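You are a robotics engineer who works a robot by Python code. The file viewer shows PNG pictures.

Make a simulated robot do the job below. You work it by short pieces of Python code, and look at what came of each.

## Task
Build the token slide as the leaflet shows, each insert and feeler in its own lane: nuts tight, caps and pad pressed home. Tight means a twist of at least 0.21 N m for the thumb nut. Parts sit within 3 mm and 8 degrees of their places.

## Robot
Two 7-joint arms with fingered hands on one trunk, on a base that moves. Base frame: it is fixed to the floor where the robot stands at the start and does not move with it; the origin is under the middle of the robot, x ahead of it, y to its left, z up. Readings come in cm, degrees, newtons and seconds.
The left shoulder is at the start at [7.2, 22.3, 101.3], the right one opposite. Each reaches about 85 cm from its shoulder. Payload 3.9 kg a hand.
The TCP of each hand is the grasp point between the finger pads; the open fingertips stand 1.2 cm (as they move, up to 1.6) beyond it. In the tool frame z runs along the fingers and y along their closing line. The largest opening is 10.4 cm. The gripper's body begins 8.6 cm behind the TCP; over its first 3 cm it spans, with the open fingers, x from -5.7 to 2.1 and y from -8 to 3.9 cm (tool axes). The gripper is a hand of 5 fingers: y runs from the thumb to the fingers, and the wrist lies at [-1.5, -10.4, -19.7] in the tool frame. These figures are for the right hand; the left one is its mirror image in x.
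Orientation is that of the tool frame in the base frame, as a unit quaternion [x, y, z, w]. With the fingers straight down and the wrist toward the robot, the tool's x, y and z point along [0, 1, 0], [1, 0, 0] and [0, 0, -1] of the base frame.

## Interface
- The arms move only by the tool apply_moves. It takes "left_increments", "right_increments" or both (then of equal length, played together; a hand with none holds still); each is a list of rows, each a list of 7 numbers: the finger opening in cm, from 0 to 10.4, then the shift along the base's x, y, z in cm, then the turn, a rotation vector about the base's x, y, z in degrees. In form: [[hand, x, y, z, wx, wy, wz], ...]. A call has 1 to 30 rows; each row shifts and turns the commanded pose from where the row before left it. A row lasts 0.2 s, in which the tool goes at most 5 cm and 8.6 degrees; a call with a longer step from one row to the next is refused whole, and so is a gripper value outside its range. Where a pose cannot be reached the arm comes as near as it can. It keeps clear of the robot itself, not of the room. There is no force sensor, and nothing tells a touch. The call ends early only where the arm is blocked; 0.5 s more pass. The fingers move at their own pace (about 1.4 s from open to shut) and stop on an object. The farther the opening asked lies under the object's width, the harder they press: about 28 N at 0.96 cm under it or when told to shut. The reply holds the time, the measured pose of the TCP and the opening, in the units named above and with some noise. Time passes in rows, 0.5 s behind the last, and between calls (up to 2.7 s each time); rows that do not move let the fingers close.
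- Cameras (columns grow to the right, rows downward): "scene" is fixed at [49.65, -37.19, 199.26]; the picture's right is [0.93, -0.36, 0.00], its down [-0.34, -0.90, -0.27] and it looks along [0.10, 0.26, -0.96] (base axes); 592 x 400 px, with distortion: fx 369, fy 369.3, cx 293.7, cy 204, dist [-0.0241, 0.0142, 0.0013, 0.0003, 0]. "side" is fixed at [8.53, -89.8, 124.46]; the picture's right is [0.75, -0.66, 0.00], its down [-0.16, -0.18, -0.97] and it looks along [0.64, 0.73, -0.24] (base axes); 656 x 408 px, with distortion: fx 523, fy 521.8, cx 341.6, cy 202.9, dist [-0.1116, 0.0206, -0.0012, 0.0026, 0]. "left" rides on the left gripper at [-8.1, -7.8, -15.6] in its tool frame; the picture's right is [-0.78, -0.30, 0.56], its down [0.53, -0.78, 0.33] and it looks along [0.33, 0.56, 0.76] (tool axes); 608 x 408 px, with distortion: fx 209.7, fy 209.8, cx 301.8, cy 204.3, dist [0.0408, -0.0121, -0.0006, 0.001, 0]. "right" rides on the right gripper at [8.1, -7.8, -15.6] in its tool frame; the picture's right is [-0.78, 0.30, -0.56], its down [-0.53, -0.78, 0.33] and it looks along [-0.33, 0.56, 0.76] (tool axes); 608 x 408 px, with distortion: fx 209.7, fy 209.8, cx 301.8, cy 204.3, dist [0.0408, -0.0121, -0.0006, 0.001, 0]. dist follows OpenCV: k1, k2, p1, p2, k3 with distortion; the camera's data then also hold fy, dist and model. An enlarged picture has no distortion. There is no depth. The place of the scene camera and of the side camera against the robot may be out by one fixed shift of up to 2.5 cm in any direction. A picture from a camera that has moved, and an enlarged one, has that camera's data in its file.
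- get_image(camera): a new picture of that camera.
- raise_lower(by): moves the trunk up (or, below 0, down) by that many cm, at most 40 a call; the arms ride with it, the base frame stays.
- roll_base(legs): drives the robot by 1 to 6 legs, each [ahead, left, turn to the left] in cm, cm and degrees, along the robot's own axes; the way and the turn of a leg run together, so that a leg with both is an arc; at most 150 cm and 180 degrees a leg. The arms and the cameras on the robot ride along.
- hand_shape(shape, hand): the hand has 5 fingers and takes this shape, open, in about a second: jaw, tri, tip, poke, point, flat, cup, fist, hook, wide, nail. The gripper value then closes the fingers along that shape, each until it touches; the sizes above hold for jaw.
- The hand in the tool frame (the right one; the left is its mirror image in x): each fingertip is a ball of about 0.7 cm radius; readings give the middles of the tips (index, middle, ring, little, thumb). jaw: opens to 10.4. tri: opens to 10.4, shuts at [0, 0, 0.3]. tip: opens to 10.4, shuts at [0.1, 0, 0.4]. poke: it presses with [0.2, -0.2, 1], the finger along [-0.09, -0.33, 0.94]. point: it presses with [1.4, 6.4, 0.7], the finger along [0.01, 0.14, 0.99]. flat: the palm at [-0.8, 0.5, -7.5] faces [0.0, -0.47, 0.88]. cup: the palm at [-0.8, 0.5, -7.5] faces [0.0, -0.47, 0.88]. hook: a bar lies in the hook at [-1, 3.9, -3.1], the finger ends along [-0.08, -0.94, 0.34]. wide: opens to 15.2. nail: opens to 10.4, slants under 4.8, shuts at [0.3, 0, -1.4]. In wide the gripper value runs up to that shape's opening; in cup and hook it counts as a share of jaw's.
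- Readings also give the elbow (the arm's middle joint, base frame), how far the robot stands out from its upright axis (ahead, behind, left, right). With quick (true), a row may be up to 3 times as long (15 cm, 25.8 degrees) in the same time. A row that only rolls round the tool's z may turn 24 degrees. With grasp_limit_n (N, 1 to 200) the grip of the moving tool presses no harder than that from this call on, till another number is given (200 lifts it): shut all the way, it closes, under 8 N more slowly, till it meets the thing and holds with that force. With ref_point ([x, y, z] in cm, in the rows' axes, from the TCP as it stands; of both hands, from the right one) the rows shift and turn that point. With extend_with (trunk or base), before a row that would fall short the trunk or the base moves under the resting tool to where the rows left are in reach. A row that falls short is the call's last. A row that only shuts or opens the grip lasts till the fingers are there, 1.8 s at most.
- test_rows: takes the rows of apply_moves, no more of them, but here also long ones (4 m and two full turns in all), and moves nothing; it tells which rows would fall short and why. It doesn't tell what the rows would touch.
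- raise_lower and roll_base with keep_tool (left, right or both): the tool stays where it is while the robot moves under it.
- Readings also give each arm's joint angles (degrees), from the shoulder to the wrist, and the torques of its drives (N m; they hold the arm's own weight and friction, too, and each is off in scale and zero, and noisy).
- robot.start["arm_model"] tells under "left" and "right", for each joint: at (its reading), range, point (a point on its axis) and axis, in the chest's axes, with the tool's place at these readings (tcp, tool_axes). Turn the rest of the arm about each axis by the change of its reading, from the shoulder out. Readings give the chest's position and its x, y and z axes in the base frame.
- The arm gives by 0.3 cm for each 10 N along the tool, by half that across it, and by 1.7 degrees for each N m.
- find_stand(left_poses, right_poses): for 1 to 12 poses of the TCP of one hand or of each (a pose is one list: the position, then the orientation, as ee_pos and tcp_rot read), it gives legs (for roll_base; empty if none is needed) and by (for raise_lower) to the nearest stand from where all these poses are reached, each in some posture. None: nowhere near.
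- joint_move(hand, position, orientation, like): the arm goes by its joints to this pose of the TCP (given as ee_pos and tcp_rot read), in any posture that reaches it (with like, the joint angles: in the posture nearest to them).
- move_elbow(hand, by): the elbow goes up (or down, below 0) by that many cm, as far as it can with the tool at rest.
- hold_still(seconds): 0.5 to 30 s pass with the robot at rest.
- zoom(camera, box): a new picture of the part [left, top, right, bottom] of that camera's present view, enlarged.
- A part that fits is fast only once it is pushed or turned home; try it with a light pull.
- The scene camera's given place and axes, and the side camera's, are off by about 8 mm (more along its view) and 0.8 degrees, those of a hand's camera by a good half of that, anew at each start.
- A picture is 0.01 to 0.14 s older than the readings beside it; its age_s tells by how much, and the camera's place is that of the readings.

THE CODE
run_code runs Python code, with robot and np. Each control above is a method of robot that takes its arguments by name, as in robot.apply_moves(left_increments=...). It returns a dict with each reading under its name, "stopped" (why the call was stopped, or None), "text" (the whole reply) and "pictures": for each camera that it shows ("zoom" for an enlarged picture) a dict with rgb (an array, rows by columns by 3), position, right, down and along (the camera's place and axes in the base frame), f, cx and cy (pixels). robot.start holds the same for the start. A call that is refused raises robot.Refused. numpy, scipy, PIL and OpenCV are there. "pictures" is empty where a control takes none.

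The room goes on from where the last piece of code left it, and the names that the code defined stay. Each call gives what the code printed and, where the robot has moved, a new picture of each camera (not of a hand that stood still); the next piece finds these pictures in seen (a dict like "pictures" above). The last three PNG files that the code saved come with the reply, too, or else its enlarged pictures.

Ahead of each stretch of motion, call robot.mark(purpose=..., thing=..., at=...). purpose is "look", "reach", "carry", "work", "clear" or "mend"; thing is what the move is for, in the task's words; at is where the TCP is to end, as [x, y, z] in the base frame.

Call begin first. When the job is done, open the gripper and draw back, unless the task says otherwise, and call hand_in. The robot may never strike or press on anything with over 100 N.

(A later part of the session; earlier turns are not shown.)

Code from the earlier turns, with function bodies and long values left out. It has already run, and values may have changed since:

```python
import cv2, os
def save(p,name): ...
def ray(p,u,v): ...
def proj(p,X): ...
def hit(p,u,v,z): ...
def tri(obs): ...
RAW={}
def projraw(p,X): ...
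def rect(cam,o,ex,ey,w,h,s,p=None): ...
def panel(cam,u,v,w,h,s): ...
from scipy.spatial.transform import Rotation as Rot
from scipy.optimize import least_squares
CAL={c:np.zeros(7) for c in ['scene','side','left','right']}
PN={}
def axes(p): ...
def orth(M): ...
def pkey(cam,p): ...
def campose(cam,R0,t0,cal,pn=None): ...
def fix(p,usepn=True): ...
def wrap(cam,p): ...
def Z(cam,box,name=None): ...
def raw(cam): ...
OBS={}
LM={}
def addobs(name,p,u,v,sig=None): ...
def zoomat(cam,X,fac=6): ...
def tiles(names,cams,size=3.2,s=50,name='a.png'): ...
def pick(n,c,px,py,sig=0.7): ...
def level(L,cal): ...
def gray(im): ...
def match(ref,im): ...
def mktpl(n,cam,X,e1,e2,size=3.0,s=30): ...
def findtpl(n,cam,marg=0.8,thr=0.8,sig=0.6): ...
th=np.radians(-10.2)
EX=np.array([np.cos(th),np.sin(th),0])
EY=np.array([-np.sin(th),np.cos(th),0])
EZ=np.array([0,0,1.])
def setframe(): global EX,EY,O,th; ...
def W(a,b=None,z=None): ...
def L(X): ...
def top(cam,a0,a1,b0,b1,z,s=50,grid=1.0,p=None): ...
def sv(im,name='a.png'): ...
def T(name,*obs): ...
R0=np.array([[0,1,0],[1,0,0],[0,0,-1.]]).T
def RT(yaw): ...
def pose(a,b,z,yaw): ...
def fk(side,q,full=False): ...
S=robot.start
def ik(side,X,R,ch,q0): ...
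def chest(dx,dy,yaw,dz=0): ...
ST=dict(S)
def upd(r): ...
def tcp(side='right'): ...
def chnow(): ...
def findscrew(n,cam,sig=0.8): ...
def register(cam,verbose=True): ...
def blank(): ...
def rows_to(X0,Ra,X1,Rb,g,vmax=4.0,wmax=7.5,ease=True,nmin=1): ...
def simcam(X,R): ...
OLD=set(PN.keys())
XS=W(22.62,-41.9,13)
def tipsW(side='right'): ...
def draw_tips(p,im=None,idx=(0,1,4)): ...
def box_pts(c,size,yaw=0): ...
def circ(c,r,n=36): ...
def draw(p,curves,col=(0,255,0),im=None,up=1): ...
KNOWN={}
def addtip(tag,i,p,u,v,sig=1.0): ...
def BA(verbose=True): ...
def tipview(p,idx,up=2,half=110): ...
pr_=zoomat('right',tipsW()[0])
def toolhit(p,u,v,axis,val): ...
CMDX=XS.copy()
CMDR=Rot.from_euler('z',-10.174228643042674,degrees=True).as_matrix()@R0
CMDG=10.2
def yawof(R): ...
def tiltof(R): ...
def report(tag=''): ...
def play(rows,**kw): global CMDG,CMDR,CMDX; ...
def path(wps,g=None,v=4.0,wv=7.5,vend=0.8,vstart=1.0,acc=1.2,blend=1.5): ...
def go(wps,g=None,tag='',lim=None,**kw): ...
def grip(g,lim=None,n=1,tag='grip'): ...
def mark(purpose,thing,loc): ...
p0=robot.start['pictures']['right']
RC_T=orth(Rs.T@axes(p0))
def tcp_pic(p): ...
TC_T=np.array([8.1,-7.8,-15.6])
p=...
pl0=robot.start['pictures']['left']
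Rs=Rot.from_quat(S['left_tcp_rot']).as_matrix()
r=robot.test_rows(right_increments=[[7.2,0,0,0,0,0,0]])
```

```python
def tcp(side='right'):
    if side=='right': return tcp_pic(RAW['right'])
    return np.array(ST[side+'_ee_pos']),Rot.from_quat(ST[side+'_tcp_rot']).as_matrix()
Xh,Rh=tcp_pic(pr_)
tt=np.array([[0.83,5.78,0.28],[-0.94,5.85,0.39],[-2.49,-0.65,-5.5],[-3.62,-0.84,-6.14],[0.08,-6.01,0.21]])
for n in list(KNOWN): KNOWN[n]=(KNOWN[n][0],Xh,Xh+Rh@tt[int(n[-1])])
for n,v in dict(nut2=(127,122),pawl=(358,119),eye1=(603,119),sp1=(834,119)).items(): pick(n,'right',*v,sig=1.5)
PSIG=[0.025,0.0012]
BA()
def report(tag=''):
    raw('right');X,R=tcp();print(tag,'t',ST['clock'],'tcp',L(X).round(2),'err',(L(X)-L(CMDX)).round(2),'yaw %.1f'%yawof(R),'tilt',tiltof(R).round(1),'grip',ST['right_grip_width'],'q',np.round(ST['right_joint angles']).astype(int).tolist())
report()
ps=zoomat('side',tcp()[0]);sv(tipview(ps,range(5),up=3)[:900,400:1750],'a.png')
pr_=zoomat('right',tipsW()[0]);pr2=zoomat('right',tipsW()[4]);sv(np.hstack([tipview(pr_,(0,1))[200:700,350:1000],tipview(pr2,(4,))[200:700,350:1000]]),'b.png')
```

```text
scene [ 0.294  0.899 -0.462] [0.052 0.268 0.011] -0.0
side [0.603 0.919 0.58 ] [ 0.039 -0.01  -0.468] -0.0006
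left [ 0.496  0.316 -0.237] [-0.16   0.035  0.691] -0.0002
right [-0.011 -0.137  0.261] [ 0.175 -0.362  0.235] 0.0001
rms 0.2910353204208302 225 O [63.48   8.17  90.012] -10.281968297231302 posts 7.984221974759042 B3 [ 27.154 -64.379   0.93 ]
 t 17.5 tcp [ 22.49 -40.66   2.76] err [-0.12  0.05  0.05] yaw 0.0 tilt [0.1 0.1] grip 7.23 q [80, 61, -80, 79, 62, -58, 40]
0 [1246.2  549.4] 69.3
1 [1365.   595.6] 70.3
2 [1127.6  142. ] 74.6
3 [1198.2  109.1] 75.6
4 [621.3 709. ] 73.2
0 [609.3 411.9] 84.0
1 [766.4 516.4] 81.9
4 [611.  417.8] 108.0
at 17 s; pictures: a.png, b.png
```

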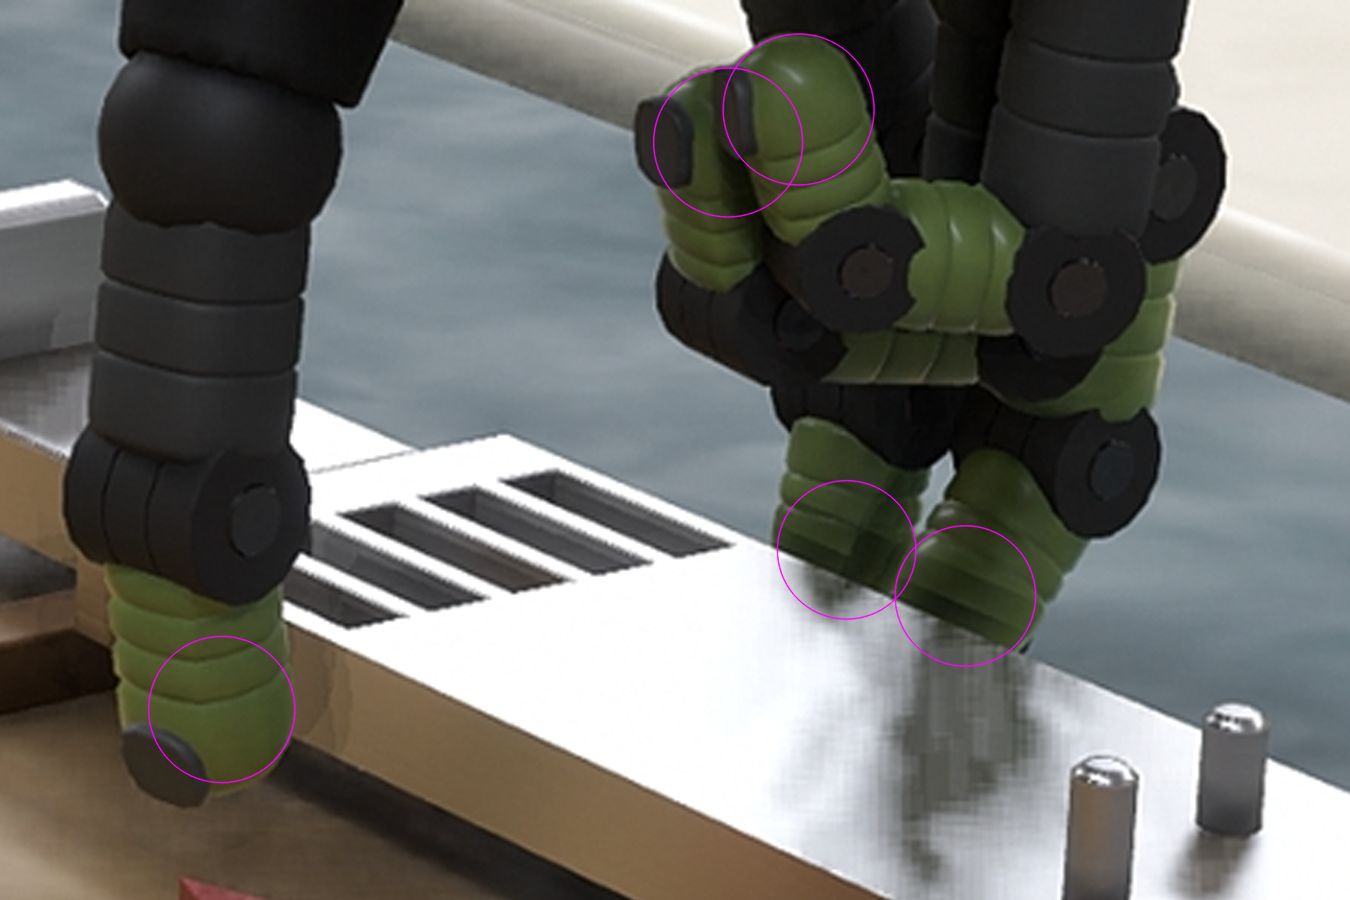

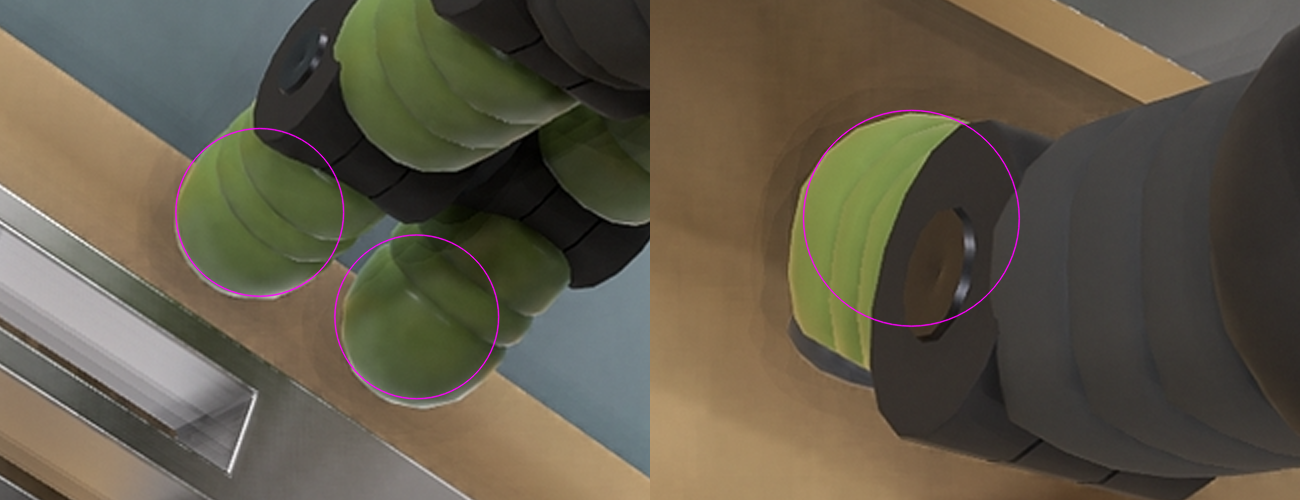

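```python
d=EX*0.04+EZ*0.15
play([[6.0]+[float(x) for x in d]+[0,0,0]]+[[3.5,0,0,0,0,0,0]]*2);report('closed');print(ST['right_fingertips'])
mark('carry','slide',(0,4.3,4.3))
go([(L(CMDX)+[0,0,5],0)],v=2.0,vstart=0.6,tag='lifted');print(ST['right_fingertips'])
raw('side')
def slide_curves(a,b,z,yaw=0):
    cs=box_pts((0,0,-.6),(5.6,16,1.2))+box_pts((0,10.75,-.6),(3.3,5.5,1.2))
    for k in range(-2,3): cs+=box_pts((k*1.05,5.55,0),(.76,2.76,0))
    Rz=Rot.from_euler('z',yaw,degrees=True).as_matrix()
    return [c@Rz.T+[a,b,z] for c in cs]
t=L(tcp()[0]);cs=slide_curves(t[0],t[1]-3.55,t[2]-.12)
p=zoomat('side',W(t+[0,-2,0]),5);sv(draw(p,cs,up=2),'a.png')
p=zoomat('right',W(t+[0,3,0]),3);sv(draw(p,cs,up=2),'b.png')
```

```text
closed t 19.1 tcp [ 22.57 -40.64   2.93] err [-0.08  0.07  0.07] yaw 0.0 tilt [0.1 0.1] grip 4.44 q [80, 61, -79, 79, 62, -58, 39]
[[0.74, 3.25, 0.36], [-0.86, 3.15, 0.38], [-2.46, -0.69, -6.32], [-3.56, -0.7, -6.78], [-0.01, -3.31, 0.33]]
lifted t 20.5 tcp [ 22.84 -40.77   7.88] err [ 0.19 -0.05  0.02] yaw -0.0 tilt [ 0. -0.] grip 4.36 q [84, 61, -77, 79, 64, -64, 36]
[[0.86, 3.13, 0.44], [-0.86, 3.15, 0.38], [-2.43, -0.43, -6.5], [-3.76, -0.58, -7.01], [-0.01, -3.31, 0.33]]
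at 20 s; pictures: scene, right, side, a.png, b.png
```

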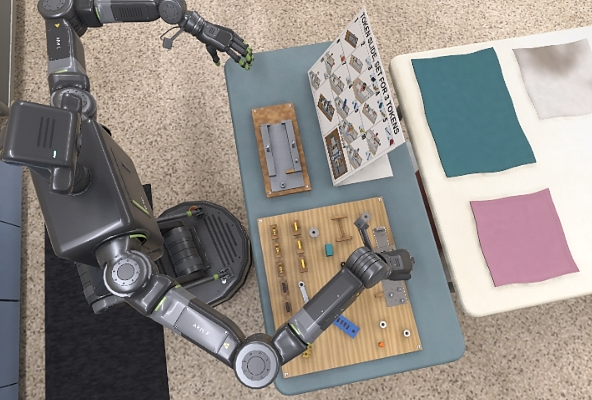

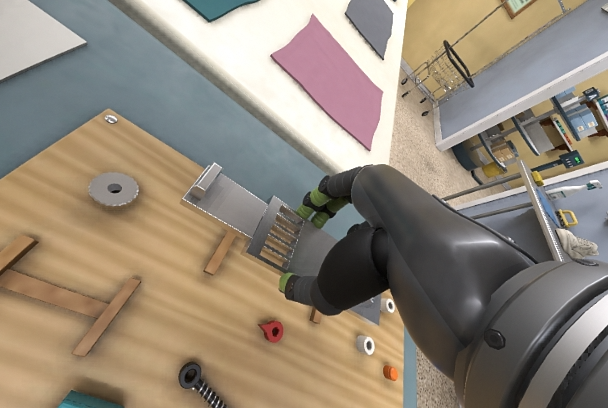

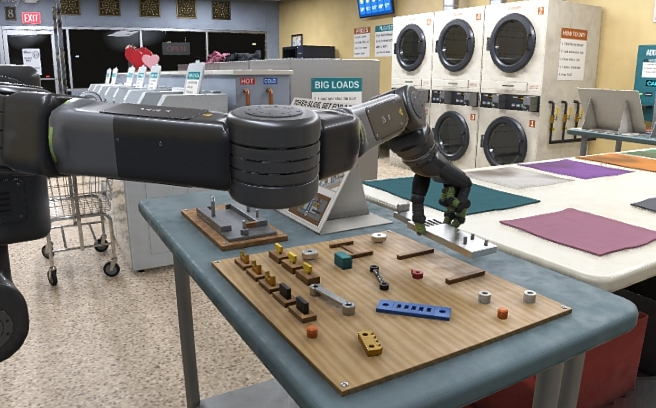

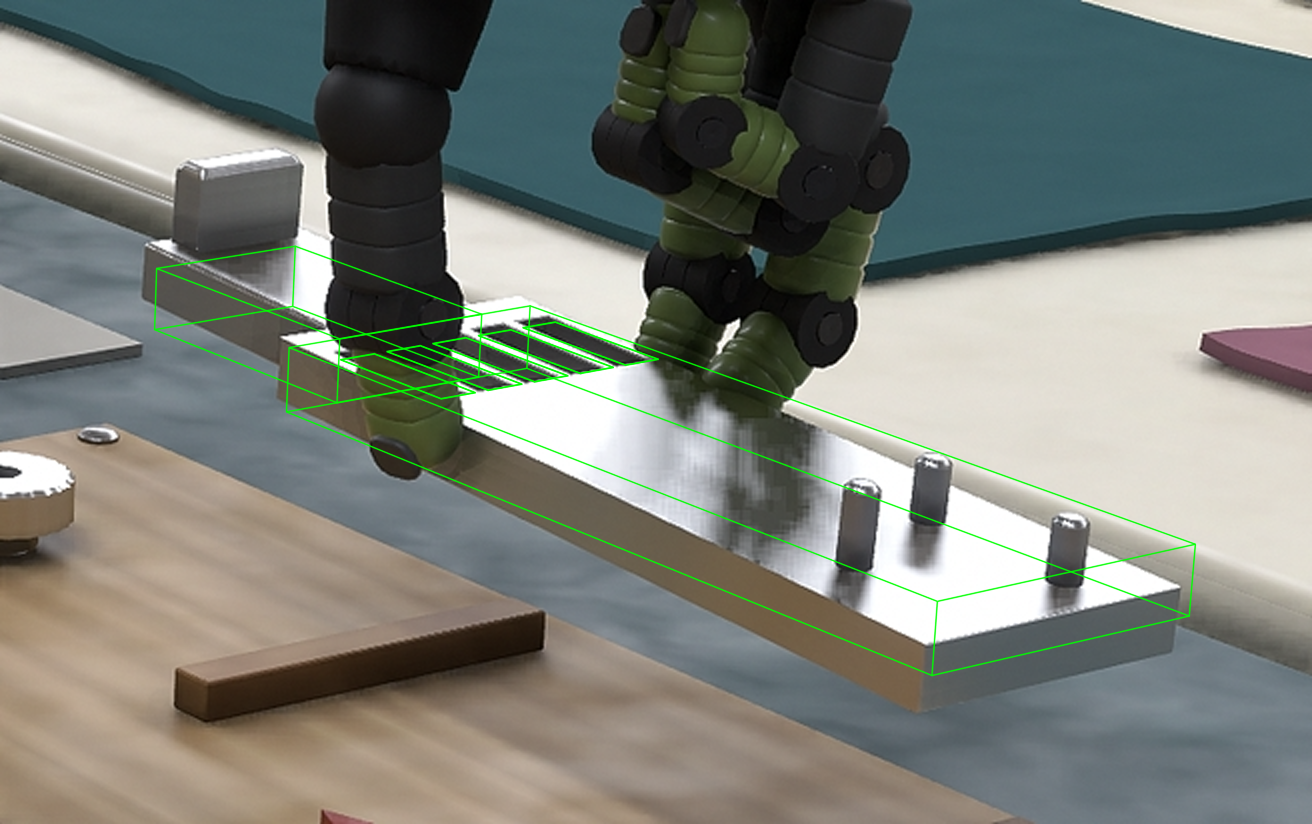

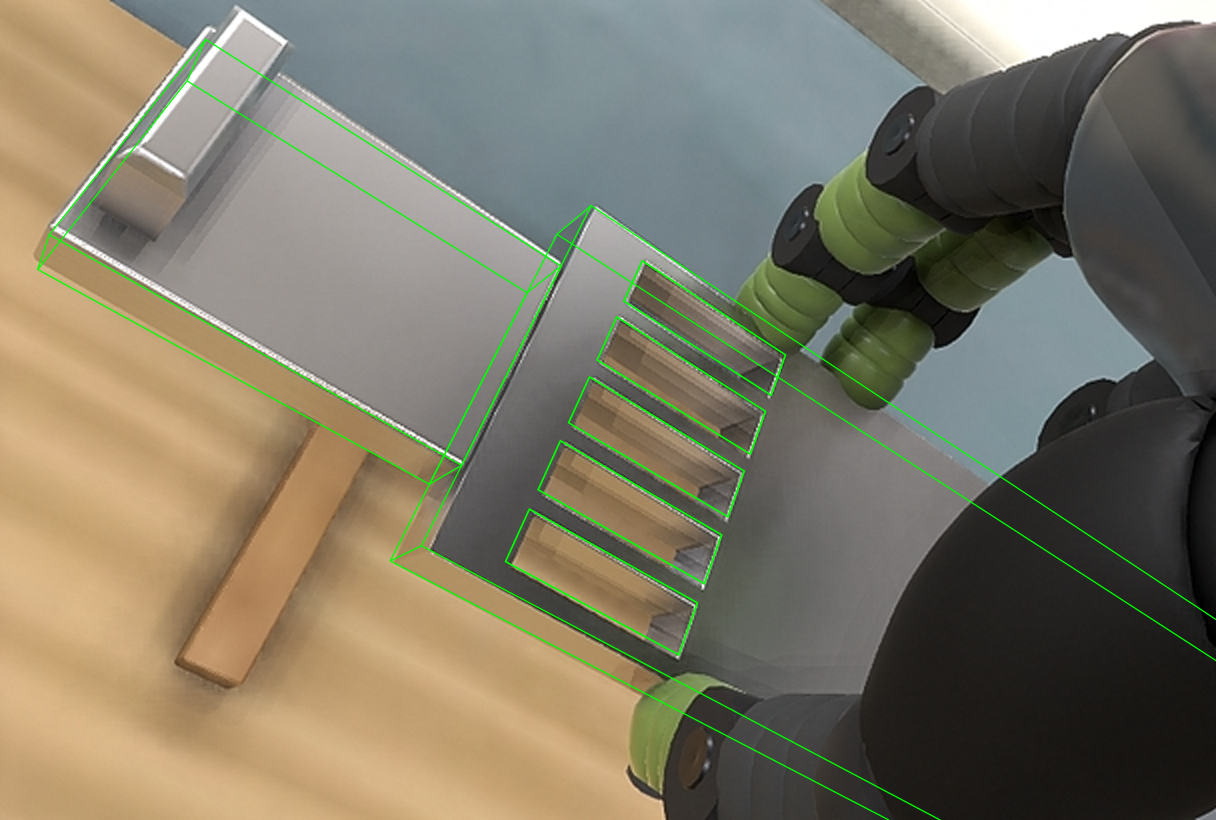

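```python
from scipy.ndimage import map_coordinates
def posed(curves,x):
    R=Rot.from_euler('xyz',x[3:],degrees=True).as_matrix();return [c@R.T+x[:3] for c in curves]
def Wv(P): P=np.asarray(P,float);return O+P[...,0:1]*EX+P[...,1:2]*EY+P[...,2:3]*EZ
def sample(curves,step=0.08):
    P=[];D=[]
    for c in curves:
        for a,b in zip(c[:-1],c[1:]):
            l=np.linalg.norm(b-a)
            if l<1e-6: continue
            n=max(1,int(l/step))
            for t in (np.arange(n)+.5)/n: P.append(a+(b-a)*t);D.append((b-a)/l)
    return np.array(P),np.array(D)
def fitpose(views,x0,free=(0,1,2,3,4,5),rng=(0.25,0.15,0.08,0.05),prior=(.5,.5,.5,5,5,5),step=0.08,verbose=True):
    """views: list of (picture, curves in the part's frame). x: a,b,z,rx,ry,rz (deg) in the work frame"""
    x0=np.array(x0,float);x=x0.copy();free=list(free)
    V=[]
    for p,cs in views:
        im=cv2.GaussianBlur(np.sqrt(np.asarray(p['rgb']).astype('float32')+8)*16,(0,0),1.0);V.append((p,im)+sample(cs,step))
    for rg in rng:
        M=[]
        R=Rot.from_euler('xyz',x[3:],degrees=True).as_matrix()
        for p,im,P,D in V:
            X=Wv(P@R.T+x[:3]);q=proj(p,X);t=proj(p,Wv((P+D*.02)@R.T+x[:3]))-q
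            t/=np.linalg.norm(t,axis=1,keepdims=True)+1e-9;n=np.c_[-t[:,1],t[:,0]]
            sc=p['f']/np.mean((X-p['position'])@p['along']);N=max(2.,rg*sc);ks=np.arange(-N-1,N+1.01,.5)
            prof=0
            for o in (-1.5,0,1.5):
                Q=q[:,None]+n[:,None]*ks[None,:,None]+t[:,None]*o
                prof=prof+np.stack([map_coordinates(im[...,c],[Q[...,1],Q[...,0]],order=1,mode='nearest') for c in range(3)],-1)/3
            g=np.linalg.norm(prof[:,2:]-prof[:,:-2],axis=-1);kk=ks[1:-1]
            gw=g*np.exp(-.5*(kk/N)**2);j=gw[:,1:-1].argmax(1)+1;I=np.arange(len(j))
            g0,gm,gp=g[I,j],g[I,j-1],g[I,j+1]
            ok=(g0>=gm)&(g0>=gp)&(g0>4)&(q[:,0]>3)&(q[:,1]>3)&(q[:,0]<im.shape[1]-4)&(q[:,1]<im.shape[0]-4)
            off=kk[j]+.5*np.clip((gm-gp)/2/(gm+gp-2*g0-1e-9),-.5,.5)
            M.append((p,P[ok],(q+n*off[:,None])[ok],n[ok],sc,np.minimum(1,g0[ok]/15)))
        def res(y):
            xx=x.copy();xx[free]=y;R=Rot.from_euler('xyz',xx[3:],degrees=True).as_matrix()
            r=[((proj(p,Wv(P@R.T+xx[:3]))-e)*n).sum(1)/sc/max(.015,rg/4)*w for p,P,e,n,sc,w in M]
            r=np.concatenate(r);r=np.sign(r)*np.sqrt(np.log1p(r*r))
            return np.r_[r,(xx-x0)[free]/np.array(prior)[free]*3]
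        x[free]=least_squares(res,x[free]).x
    if verbose:
        R=Rot.from_euler('xyz',x[3:],degrees=True).as_matrix()
        print('fit',x.round(2),[(p['cam'],len(P),round(float(np.mean(np.abs(((proj(p,Wv(P@R.T+x[:3]))-e)*n).sum(1)/sc)<.025)),2)) for p,P,e,n,sc,w in M])
    return x
def poly(*pts): return [np.array(pts,float)]
def rectc(a0,a1,b0,b1,z): return poly((a0,b0,z),(a1,b0,z),(a1,b1,z),(a0,b1,z),(a0,b0,z))
SL_slots=sum([rectc(k*1.05-.38,k*1.05+.38,4.17,6.93,0) for k in range(-2,3)],[])
SL_out=poly((-2.8,-8,0),(2.8,-8,0),(2.8,8,0),(-2.8,8,0),(-2.8,-8,0))+poly((-1.65,8,0),(-1.65,13.5,0),(1.65,13.5,0),(1.65,8,0))
SL_side=poly((2.8,-8,0),(2.8,-8,-1.2),(-2.8,-8,-1.2),(-2.8,8,-1.2),(-2.8,8,0))+poly((-2.8,-8,0),(-2.8,-8,-1.2))+poly((-1.65,13.5,0),(-1.65,13.5,-1.2),(-1.65,10,-1.2))
pS=zoomat('side',W(t+[0,-2,0]),5);pR=zoomat('right',W(t+[0,3,0]),3)
xs=fitpose([(pS,SL_out+SL_side),(pR,SL_out+SL_slots)],[t[0]-.05,t[1]-3.55,t[2]-.3,2.8,0,0])
print(t,xs[:3]-t)
sv(np.vstack([draw(pS,posed(SL_out+SL_side,xs))[:410,:608],draw(pR,posed(SL_out+SL_slots,xs))]),'a.png')
p=zoomat('right',tipsW()[1]);sv(tipview(p,(0,1)),'b.png')
print([ (L(x)-xs[:3])@Rot.from_euler('xyz',xs[3:],degrees=True).as_matrix() for x in tipsW()[[0,1,4]]])
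```

```text
fit [ 22.76 -44.35   7.51   3.18   0.79  -0.09] [('side', 487, 0.73), ('right', 599, 0.8)]
[ 22.843 -40.769   7.884] [-0.081 -3.576 -0.379]
0 [444.2 311.1] 86.8
1 [610.9 414.6] 84.6
[array([ 3.204,  4.433, -0.265]), array([ 3.226,  2.719, -0.109]), array([-3.235,  3.556, -0.192])]
at 20 s; pictures: a.png, b.png
```

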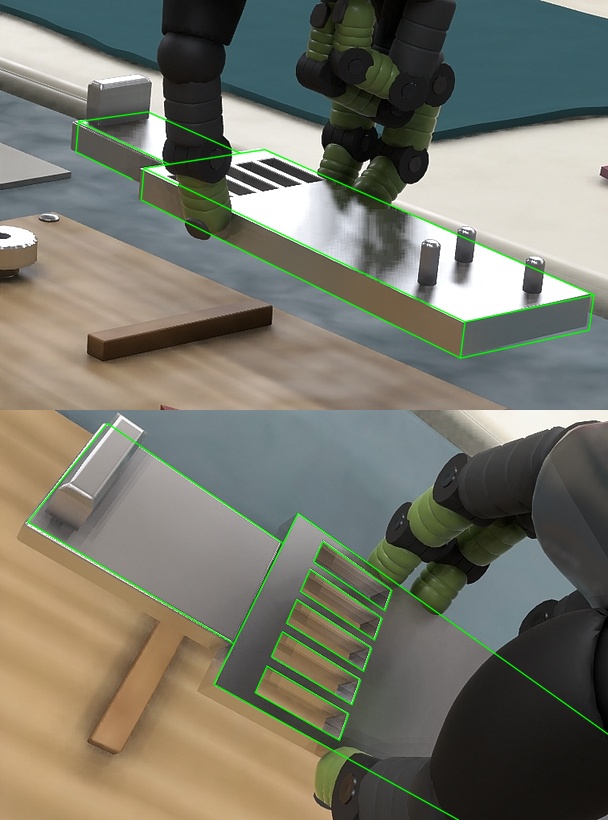

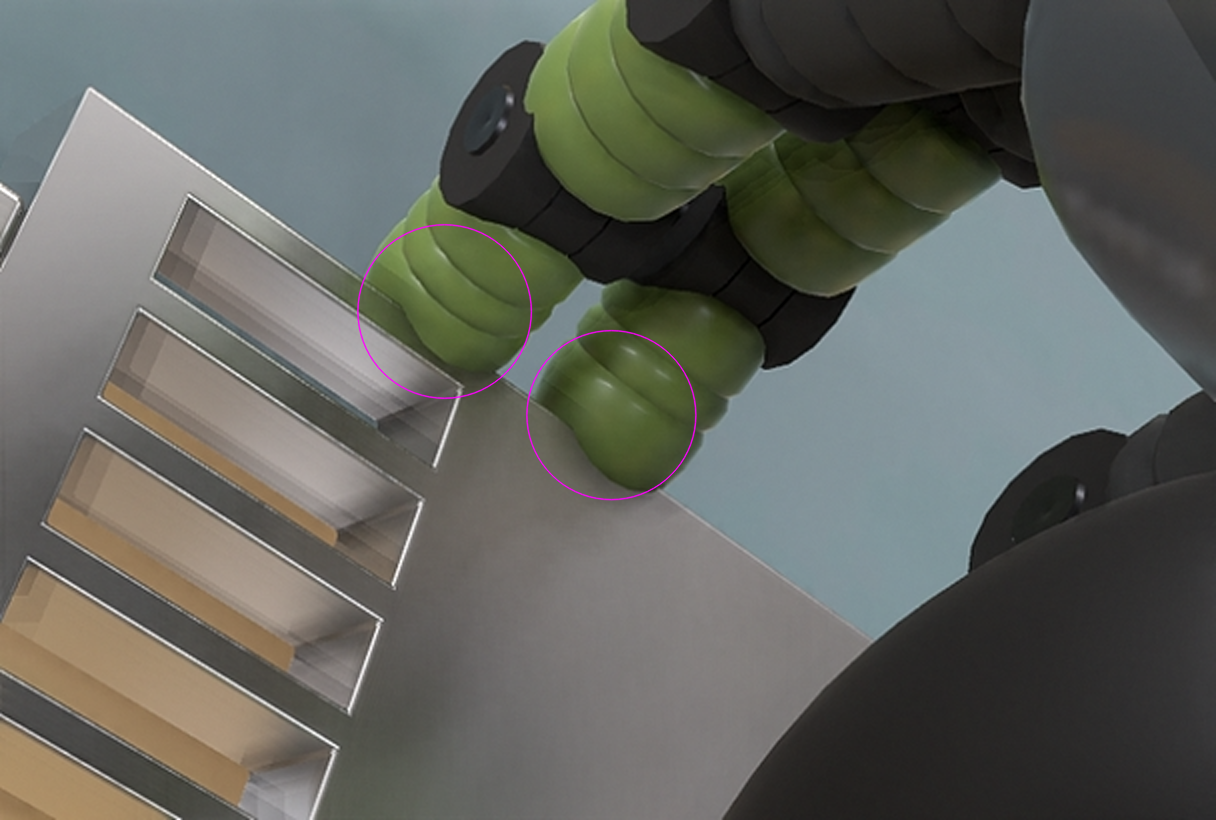

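```python
upd(robot.hold_still(seconds=1.5));report();print(ST['right_fingertips'])
t=L(tcp()[0])
pS=zoomat('side',W(t+[0,-2,0]),5);pR=zoomat('right',W(t+[0,3,0]),3)
xs=fitpose([(pS,SL_out+SL_side),(pR,SL_out+SL_slots)],xs)
print(t,xs[:3]-t);blank()
```

```text
t 22.0 tcp [ 22.86 -40.73   7.85] err [ 0.21 -0.02 -0.01] yaw -0.0 tilt [0. 0.] grip 4.36 q [84, 61, -77, 79, 64, -64, 36]
[[0.86, 3.13, 0.44], [-0.86, 3.15, 0.38], [-2.43, -0.43, -6.5], [-3.76, -0.58, -7.01], [-0.01, -3.31, 0.33]]
fit [ 22.78 -44.31   7.45   3.25   0.83  -0.07] [('side', 464, 0.74), ('right', 616, 0.78)]
[ 22.857 -40.732   7.847] [-0.079 -3.578 -0.397]
at 22 s; pictures: scene, side
```

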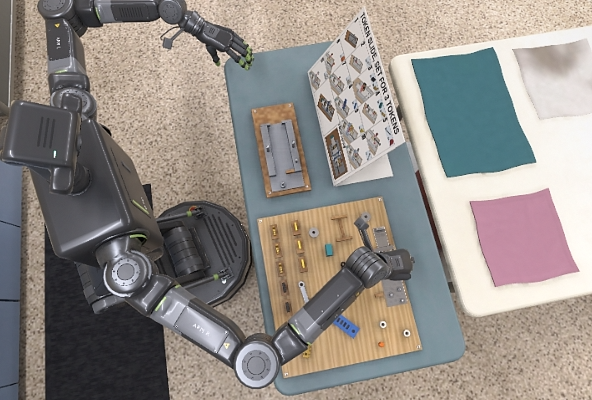

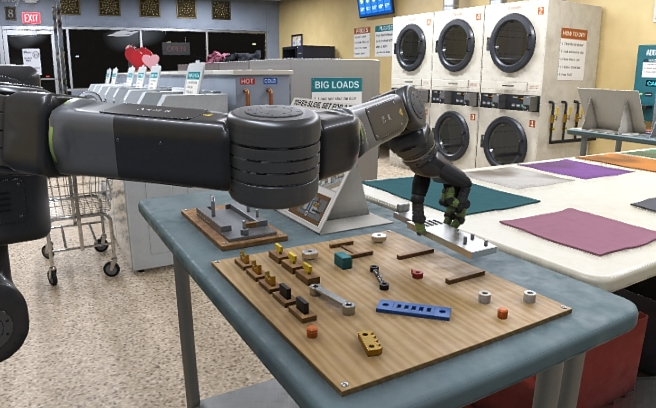

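```python
def RW(): return np.c_[EX,EY,EZ]
def Rp(x): return RW()@Rot.from_euler('xyz',x[3:],degrees=True).as_matrix()
def inhand(x):
    X,R=tcp();return R.T@(W(x[:3])-X),R.T@Rp(x)
def for_part(xt,IH,comp=False):
    xt=np.array(xt,float);R=Rp(xt)@IH[1].T;X=W(xt[:3])-R@IH[0]
    if comp:
        Xm,Rm=tcp();X=X+(CMDX-Xm);R=(CMDR@Rm.T)@R
    return (L(X),R)
def part_now(IH):
    X,R=tcp();return np.r_[L(X+R@IH[0]),Rot.from_matrix(RW().T@R@IH[1]).as_euler('xyz',degrees=True)]
IH=inhand(xs)
w1=for_part((6,-24,10.8,1,0,0),IH);w2=for_part((0,0.85,10.8,0,0,0),IH);w3=for_part((0,0.85,5.6,0,0,0),IH)
print(w3[0])
rows=path([w1,w2,w3],v=3.5,acc=0.7,vstart=.6,vend=.5,blend=2.5);print(len(rows),robot.test_rows(right_increments=rows)['text'])
play(rows);report('hover');print(ST['right_fingertips'])
for c in ('side','scene'): raw(c)
register('right');register('left')
xs=part_now(IH);print(xs)
pS=zoomat('side',W(xs[:3]),5);pR=zoomat('right',W(xs[:3]+[0,6,0]),3);pL=zoomat('left',W(xs[:3]+[0,3,0]),4)
sv(draw(pS,posed(SL_out+SL_side,xs)),'a.png');sv(draw(pR,posed(SL_out+SL_slots,xs)),'b.png');sv(draw(pL,posed(SL_out+SL_slots,xs)),'c.png')
```

```text
[0.069 4.445 5.795]
21 every row is in reach
right fingertips at the last pose, as now bent (base frame): [[67.7, 12.8, 95.4], [67.4, 11.1, 95.5], [63.5, 10.5, 102.4], [63.1, 9.4, 103.0], [61.1, 13.1, 95.4]]
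hover t 27.2 tcp [0.05 4.59 5.74] err [-0.02  0.14 -0.05] yaw 0.0 tilt [-0.8  3.2] grip 4.34 q [89, 4, -89, 90, 49, -100, 97]
[[0.86, 3.13, 0.44], [-0.86, 3.15, 0.38], [-2.43, -0.43, -6.5], [-3.76, -0.58, -7.01], [-0.01, -3.31, 0.33]]
right {'S1': (0.01, -0.14, 0.58), 'S2': (-0.08, -0.14, 0.59), 'S4': (-0.01, 0.04, 0.6), 'L2': (-0.01, 0.27), 'L5': (0.0, 0.23), 'L7': (0.1, 0.17), 'L8': (0.02, 0.17), 'L9': (0.15, 0.14), 'L10': (0.11, 0.14)}
left {'S1': (-0.08, 0.14, 0.6), 'S2': (-0.17, 0.13, 0.62), 'S4': (-0.16, 0.46, 0.68), 'L0': (0.03, 0.22), 'L1': (-0.04, 0.25), 'L3': (-0.01, 0.2), 'L4': (-0.06, 0.23), 'L5': (-0.13, 0.28), 'L7': (-0.07, 0.19), 'L8': (-0.15, 0.24), 'L10': (-0.07, 0.16)}
[-0.022  0.995  5.543  0.101 -0.03  -0.064]
at 27 s; pictures: scene, right, side, a.png, b.png, c.png
```

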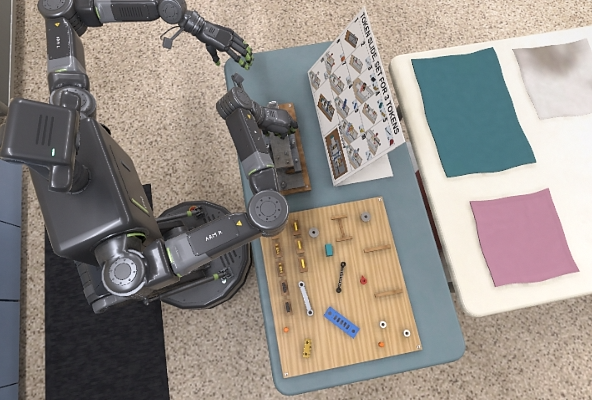

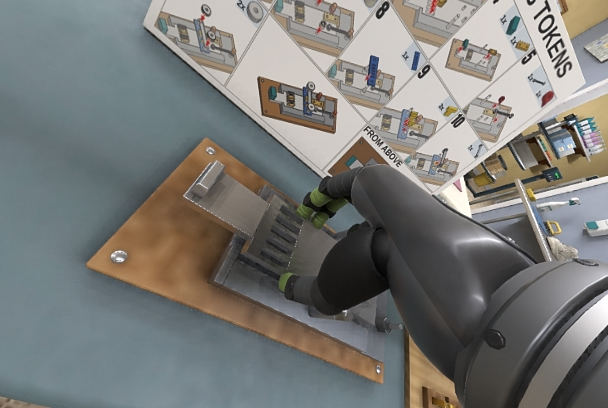

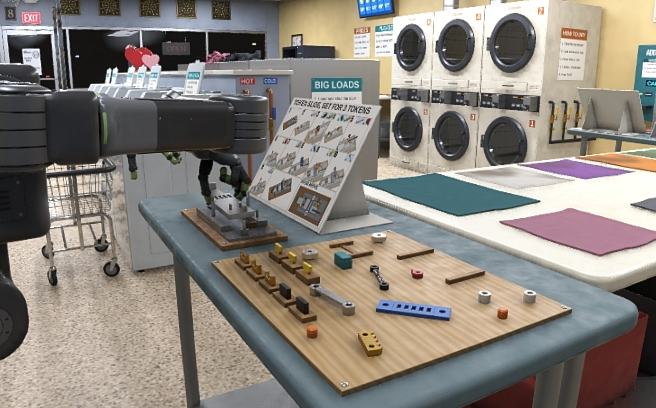

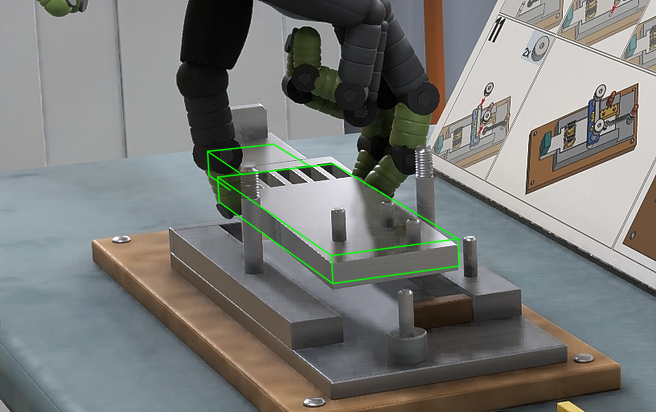

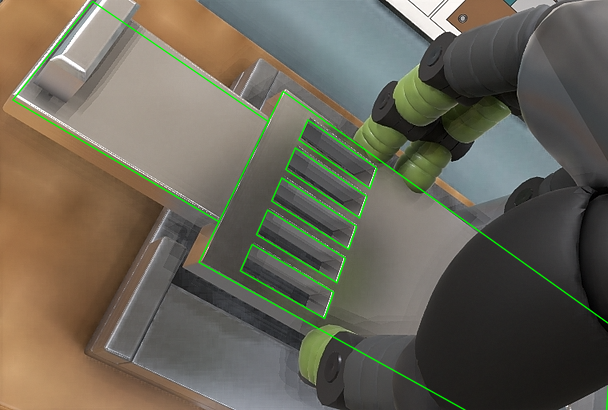

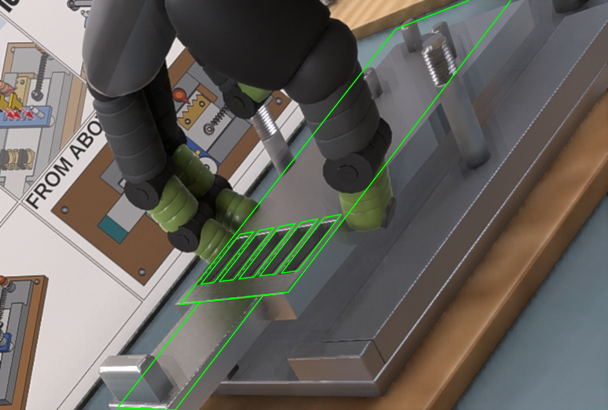

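```python
def BA(verbose=True):
    obs=list(OBS.values()); names=sorted({o['name'] for o in obs}); cams=list(CAL)
    keys=sorted({o['key'] for o in obs if o['cam'] in('left','right')}|{v[0] for v in KNOWN.values()})
    allk=sorted({o['key'] for o in obs}); ki={k:i for i,k in enumerate(allk)}
    k0={o['key']:o for o in obs}
    li=np.array([names.index(o['name']) for o in obs]); pi=np.array([ki[o['key']] for o in obs])
    xy=np.array([[o['x'],o['y']] for o in obs]); sg=np.array([o['s'] for o in obs])
    x0=np.r_[np.concatenate([CAL[c] for c in cams]),np.concatenate([PN.get(k,np.zeros(6)) for k in keys]),np.concatenate([LM[n] for n in names])]
    nk=len(keys); o1=28+6*nk
    ps=lambda k:[.3,.3,.15,.003,.003,.004] if k in OLD else [PSIG[0]]*3+[PSIG[1]]*3
    pri=np.r_[np.concatenate([[1.5,1.5,1.5,.012,.012,.012,.001] if c in('scene','side') else [.3,.3,.3,.006,.006,.006,.001] for c in cams]),np.concatenate([ps(k) for k in keys])]
    def res(x):
        cal={c:x[7*i:7*i+7] for i,c in enumerate(cams)}; pn={k:x[28+6*i:34+6*i] for i,k in enumerate(keys)}
        Rs=[];ts=[];fs=[]
        for k in allk:
            o=k0[k];R,t=campose(o['cam'],o['R'],o['t'],cal[o['cam']],pn.get(k));Rs.append(R);ts.append(t);fs.append(1+cal[o['cam']][6])
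        Rs=np.array(Rs);ts=np.array(ts);fs=np.array(fs)
        L_=x[o1:].reshape(-1,3)
        Xc=np.einsum('nij,ni->nj',Rs[pi],L_[li]-ts[pi])
        r=(Xc[:,:2]/Xc[:,2:]*fs[pi,None]-xy)/sg[:,None]
        r=r/np.sqrt(np.sqrt(1+(r**2).sum(1,keepdims=True)/4))
        Ld=dict(zip(names,L_)); e=[level(Ld,cal)]
        for n,(k,T_,X) in KNOWN.items():
            e.append((Ld[n]-(X+pn[k][:3]+np.cross(pn[k][3:],X-T_)))/0.03)
        return np.r_[r.ravel(),x[:o1]/pri,np.concatenate(e)]
    s=least_squares(res,x0,x_scale='jac',method='lm',max_nfev=8*len(x0))
    x=s.x
    for i,c in enumerate(cams): CAL[c]=x[7*i:7*i+7].copy()
    for i,k in enumerate(keys): PN[k]=x[28+6*i:34+6*i].copy()
    for i,n in enumerate(names): LM[n]=x[o1+3*i:o1+3*i+3].copy()
    for c in RAW: fix(RAW[c])
    r=s.fun[:2*len(obs)].reshape(-1,2)
    setframe()
    if verbose:
        for c in cams: print(c,CAL[c][:3],np.degrees(CAL[c][3:6]),round(CAL[c][6],4))
        print('rms',np.sqrt((r**2).mean()),len(obs),'O',O,np.degrees(th),'posts',np.linalg.norm(LM['postN']-LM['postF']),'B3',L(LM['B3']))
        for o,rr in zip(obs,r):
            if np.linalg.norm(rr)>2.2: print('  bad',o['name'],o['cam'],rr)
    return s
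for k in [k for k in OBS if k[0]=='S4' and k[1][0]=='left' and k[1][2]>30]: del OBS[k]
BA()
for k,v in PN.items():
    if k not in OLD: print(k[0],v[:3].round(3),np.degrees(v[3:]).round(2))
for p in (pS,pR,pL): fix(p)
xs=fitpose([(pS,SL_out+SL_side),(pR,SL_out+SL_slots),(pL,SL_out+SL_slots)],part_now(IH));print(part_now(IH))
BASE=rectc(-5.1,-2.9,-8.25,8.9,3.2)+rectc(2.9,5.1,-8.25,8.9,3.2)+rectc(-5.1,-1.85,8.9,9.7,3.2)+rectc(1.85,5.1,8.9,9.7,3.2)+rectc(.2,2.9,-8.25,-7.3,3.1)
sv(draw(pS,BASE,(255,0,255),draw(pS,posed(SL_out+SL_side,xs),up=2),up=2),'a.png');sv(draw(pR,BASE,(255,0,255),draw(pR,posed(SL_out+SL_slots,xs),up=2),up=2),'b.png');sv(draw(pL,BASE,(255,0,255),draw(pL,posed(SL_out+SL_slots,xs),up=2),up=2),'c.png')
```

```text
scene [ 0.309  0.91  -0.324] [0.023 0.296 0.015] -0.0001
side [0.624 0.91  0.652] [ 0.017  0.015 -0.504] -0.0005
left [ 0.639  0.29  -0.176] [-0.039 -0.025  0.637] 0.0002
right [-0.018 -0.135  0.267] [ 0.208 -0.27   0.238] 0.0008
rms 0.36417445272409016 243 O [63.519  8.068 89.972] -10.288307639585678 posts 7.976680725682995 B3 [ 27.129 -64.306   0.979]
left [ 0.018  0.025 -0.046] [-0.01  0.12 -0.02]
right [ 0.012  0.01  -0.042] [ 0.03  0.08 -0.01]
left [-0.05   0.024 -0.006] [ 0.02 -0.05 -0.04]
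right [-0.01 -0.06 -0.03] [-0.04  0.02  0.04]
right [ 0.006 -0.012  0.016] [-0.01  0.01 -0.03]
left [ 0.005 -0.019  0.042] [-0.12 -0.06  0.05]
right [0.023 0.033 0.065] [-0.01 -0.13  0.01]
fit [-0.    1.13  5.5   2.15 -0.71 -0.11] [('side', 567, 0.59), ('right', 597, 0.83), ('left', 709, 0.75)]
[-0.079  1.089  5.583  0.101 -0.03  -0.058]
at 27 s; pictures: a.png, b.png, c.png
```

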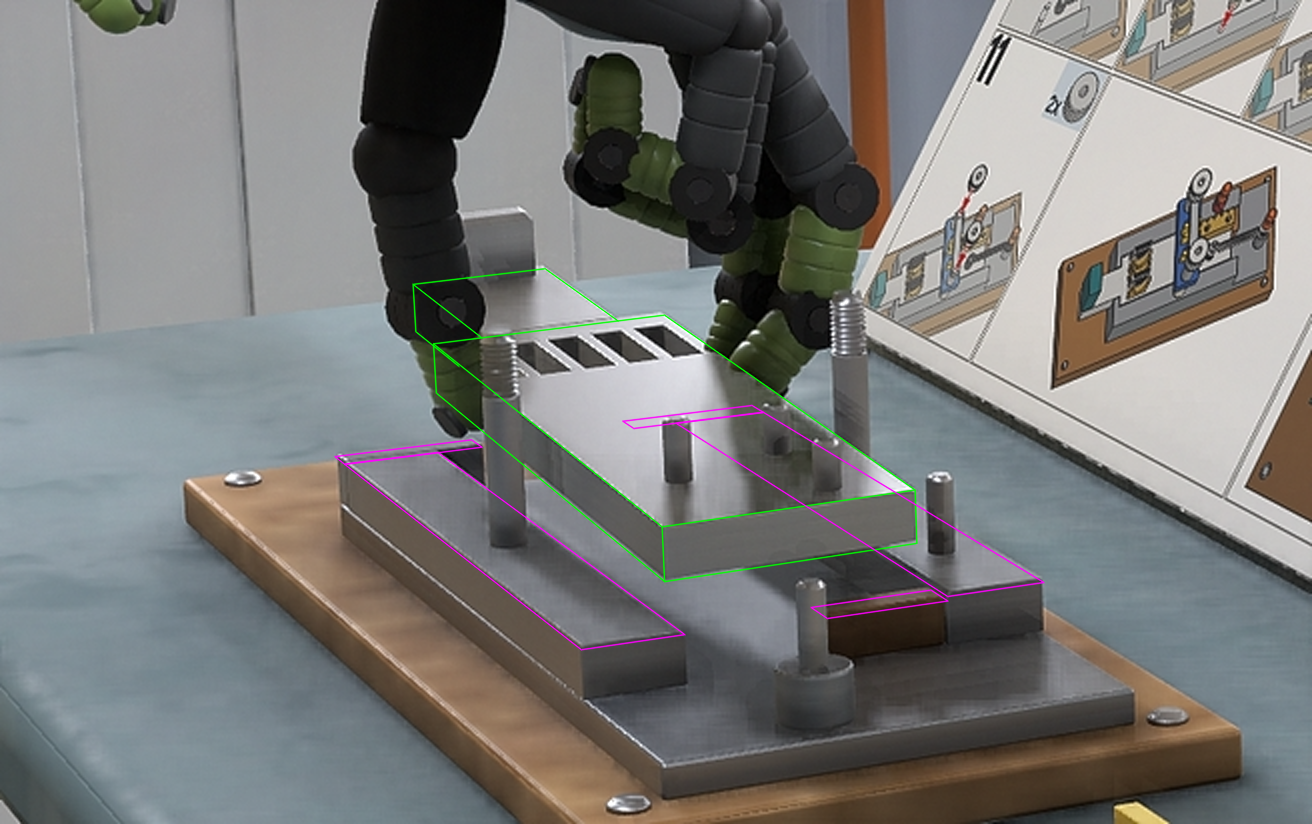

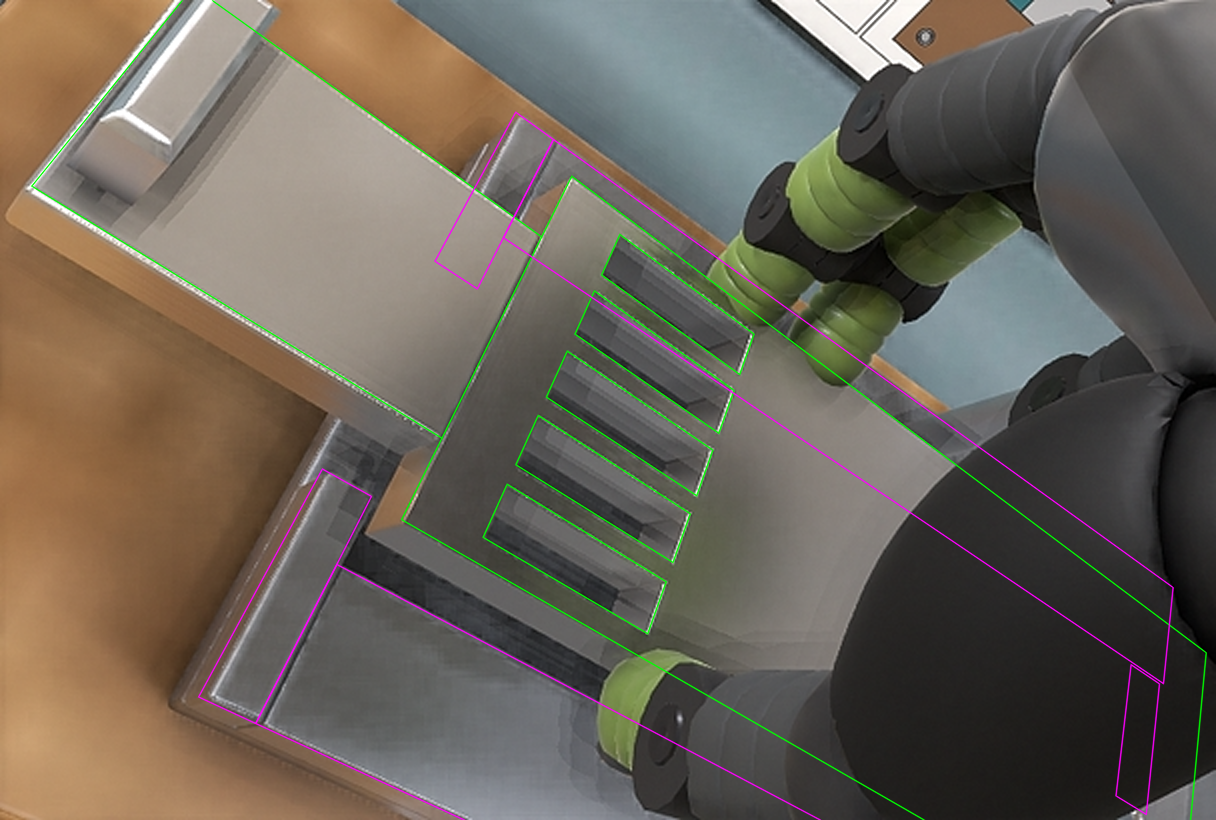

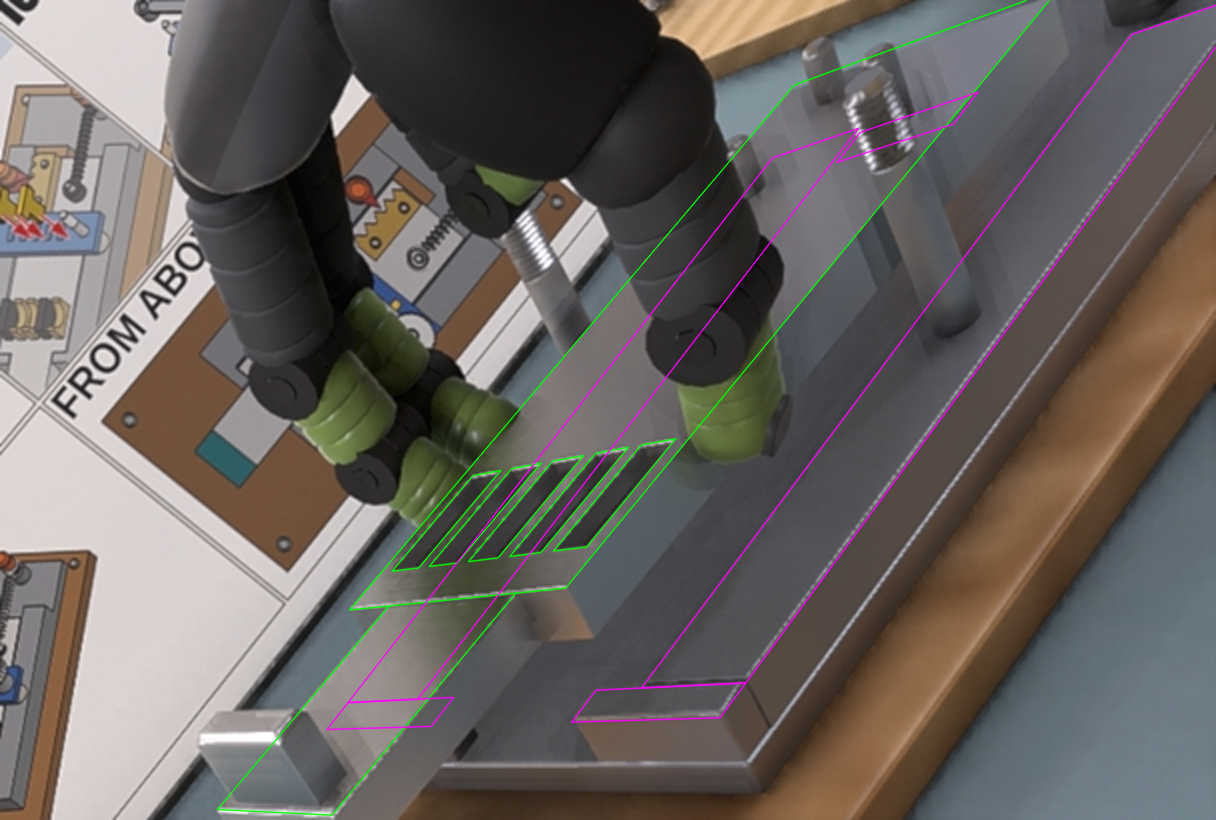

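```python
xb=fitpose([(pS,rectc(-5.1,-2.9,-8.25,8.9,3.2)+poly((5.1,-4,3.2),(5.1,-8.25,3.2),(2.9,-8.25,3.2))),(pR,rectc(-5.1,-1.85,8.9,9.7,3.2)+poly((-2.9,8.9,3.2),(-2.9,5,3.2))),(pL,rectc(-5.1,-1.85,8.9,9.7,3.2)+rectc(-5.1,-2.9,-8.25,8.9,3.2))],np.zeros(6),free=(0,1,2,5))
IH=inhand(xs)
w1=for_part((xb[0],0.76+xb[1],4.95,0.9,0,xb[5]),IH,comp=True)
w2=for_part((xb[0],0.76+xb[1],4.08,0.9,0,xb[5]),IH,comp=True)
print(w1[0],w2[0])
go([w1,w2],v=0.5,vstart=.4,vend=.2,acc=.15,blend=.2);print(ST['right_fingertips'])
raw('left');xs=part_now(IH)
pS=zoomat('side',W(xs[:3]),5);pR=zoomat('right',W(xs[:3]+[0,6,0]),3);pL=zoomat('left',W(xs[:3]+[0,3,0]),4)
print(xs);xs=fitpose([(pS,SL_out),(pR,SL_out+SL_slots),(pL,SL_out+SL_slots)],xs)
save(pS,'a.png');save(pR,'b.png');save(pL,'c.png')
```

```text
fit [ 0.03 -0.09  0.02  0.    0.    0.14] [('side', 328, 0.88), ('right', 113, 0.96), ('left', 357, 0.94)]
[0.034 4.085 5.207] [0.034 4.085 4.337]
 t 28.4 tcp [0.07 4.08 4.53] err [ 0.03 -0.    0.19] yaw -0.0 tilt [-0.1  4.7] grip 4.34 q [88, 4, -90, 89, 49, -100, 96]
[[0.86, 3.13, 0.44], [-0.86, 3.15, 0.38], [-2.43, -0.43, -6.5], [-3.76, -0.58, -7.01], [-0.01, -3.31, 0.33]]
[ 0.063  0.528  4.341  0.637 -0.027 -0.144]
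fit [0.06 0.54 4.27 0.72 0.19 0.18] [('side', 285, 0.57), ('right', 571, 0.84), ('left', 382, 0.62)]
at 28 s; pictures: scene, right, side, a.png, b.png, c.png
```

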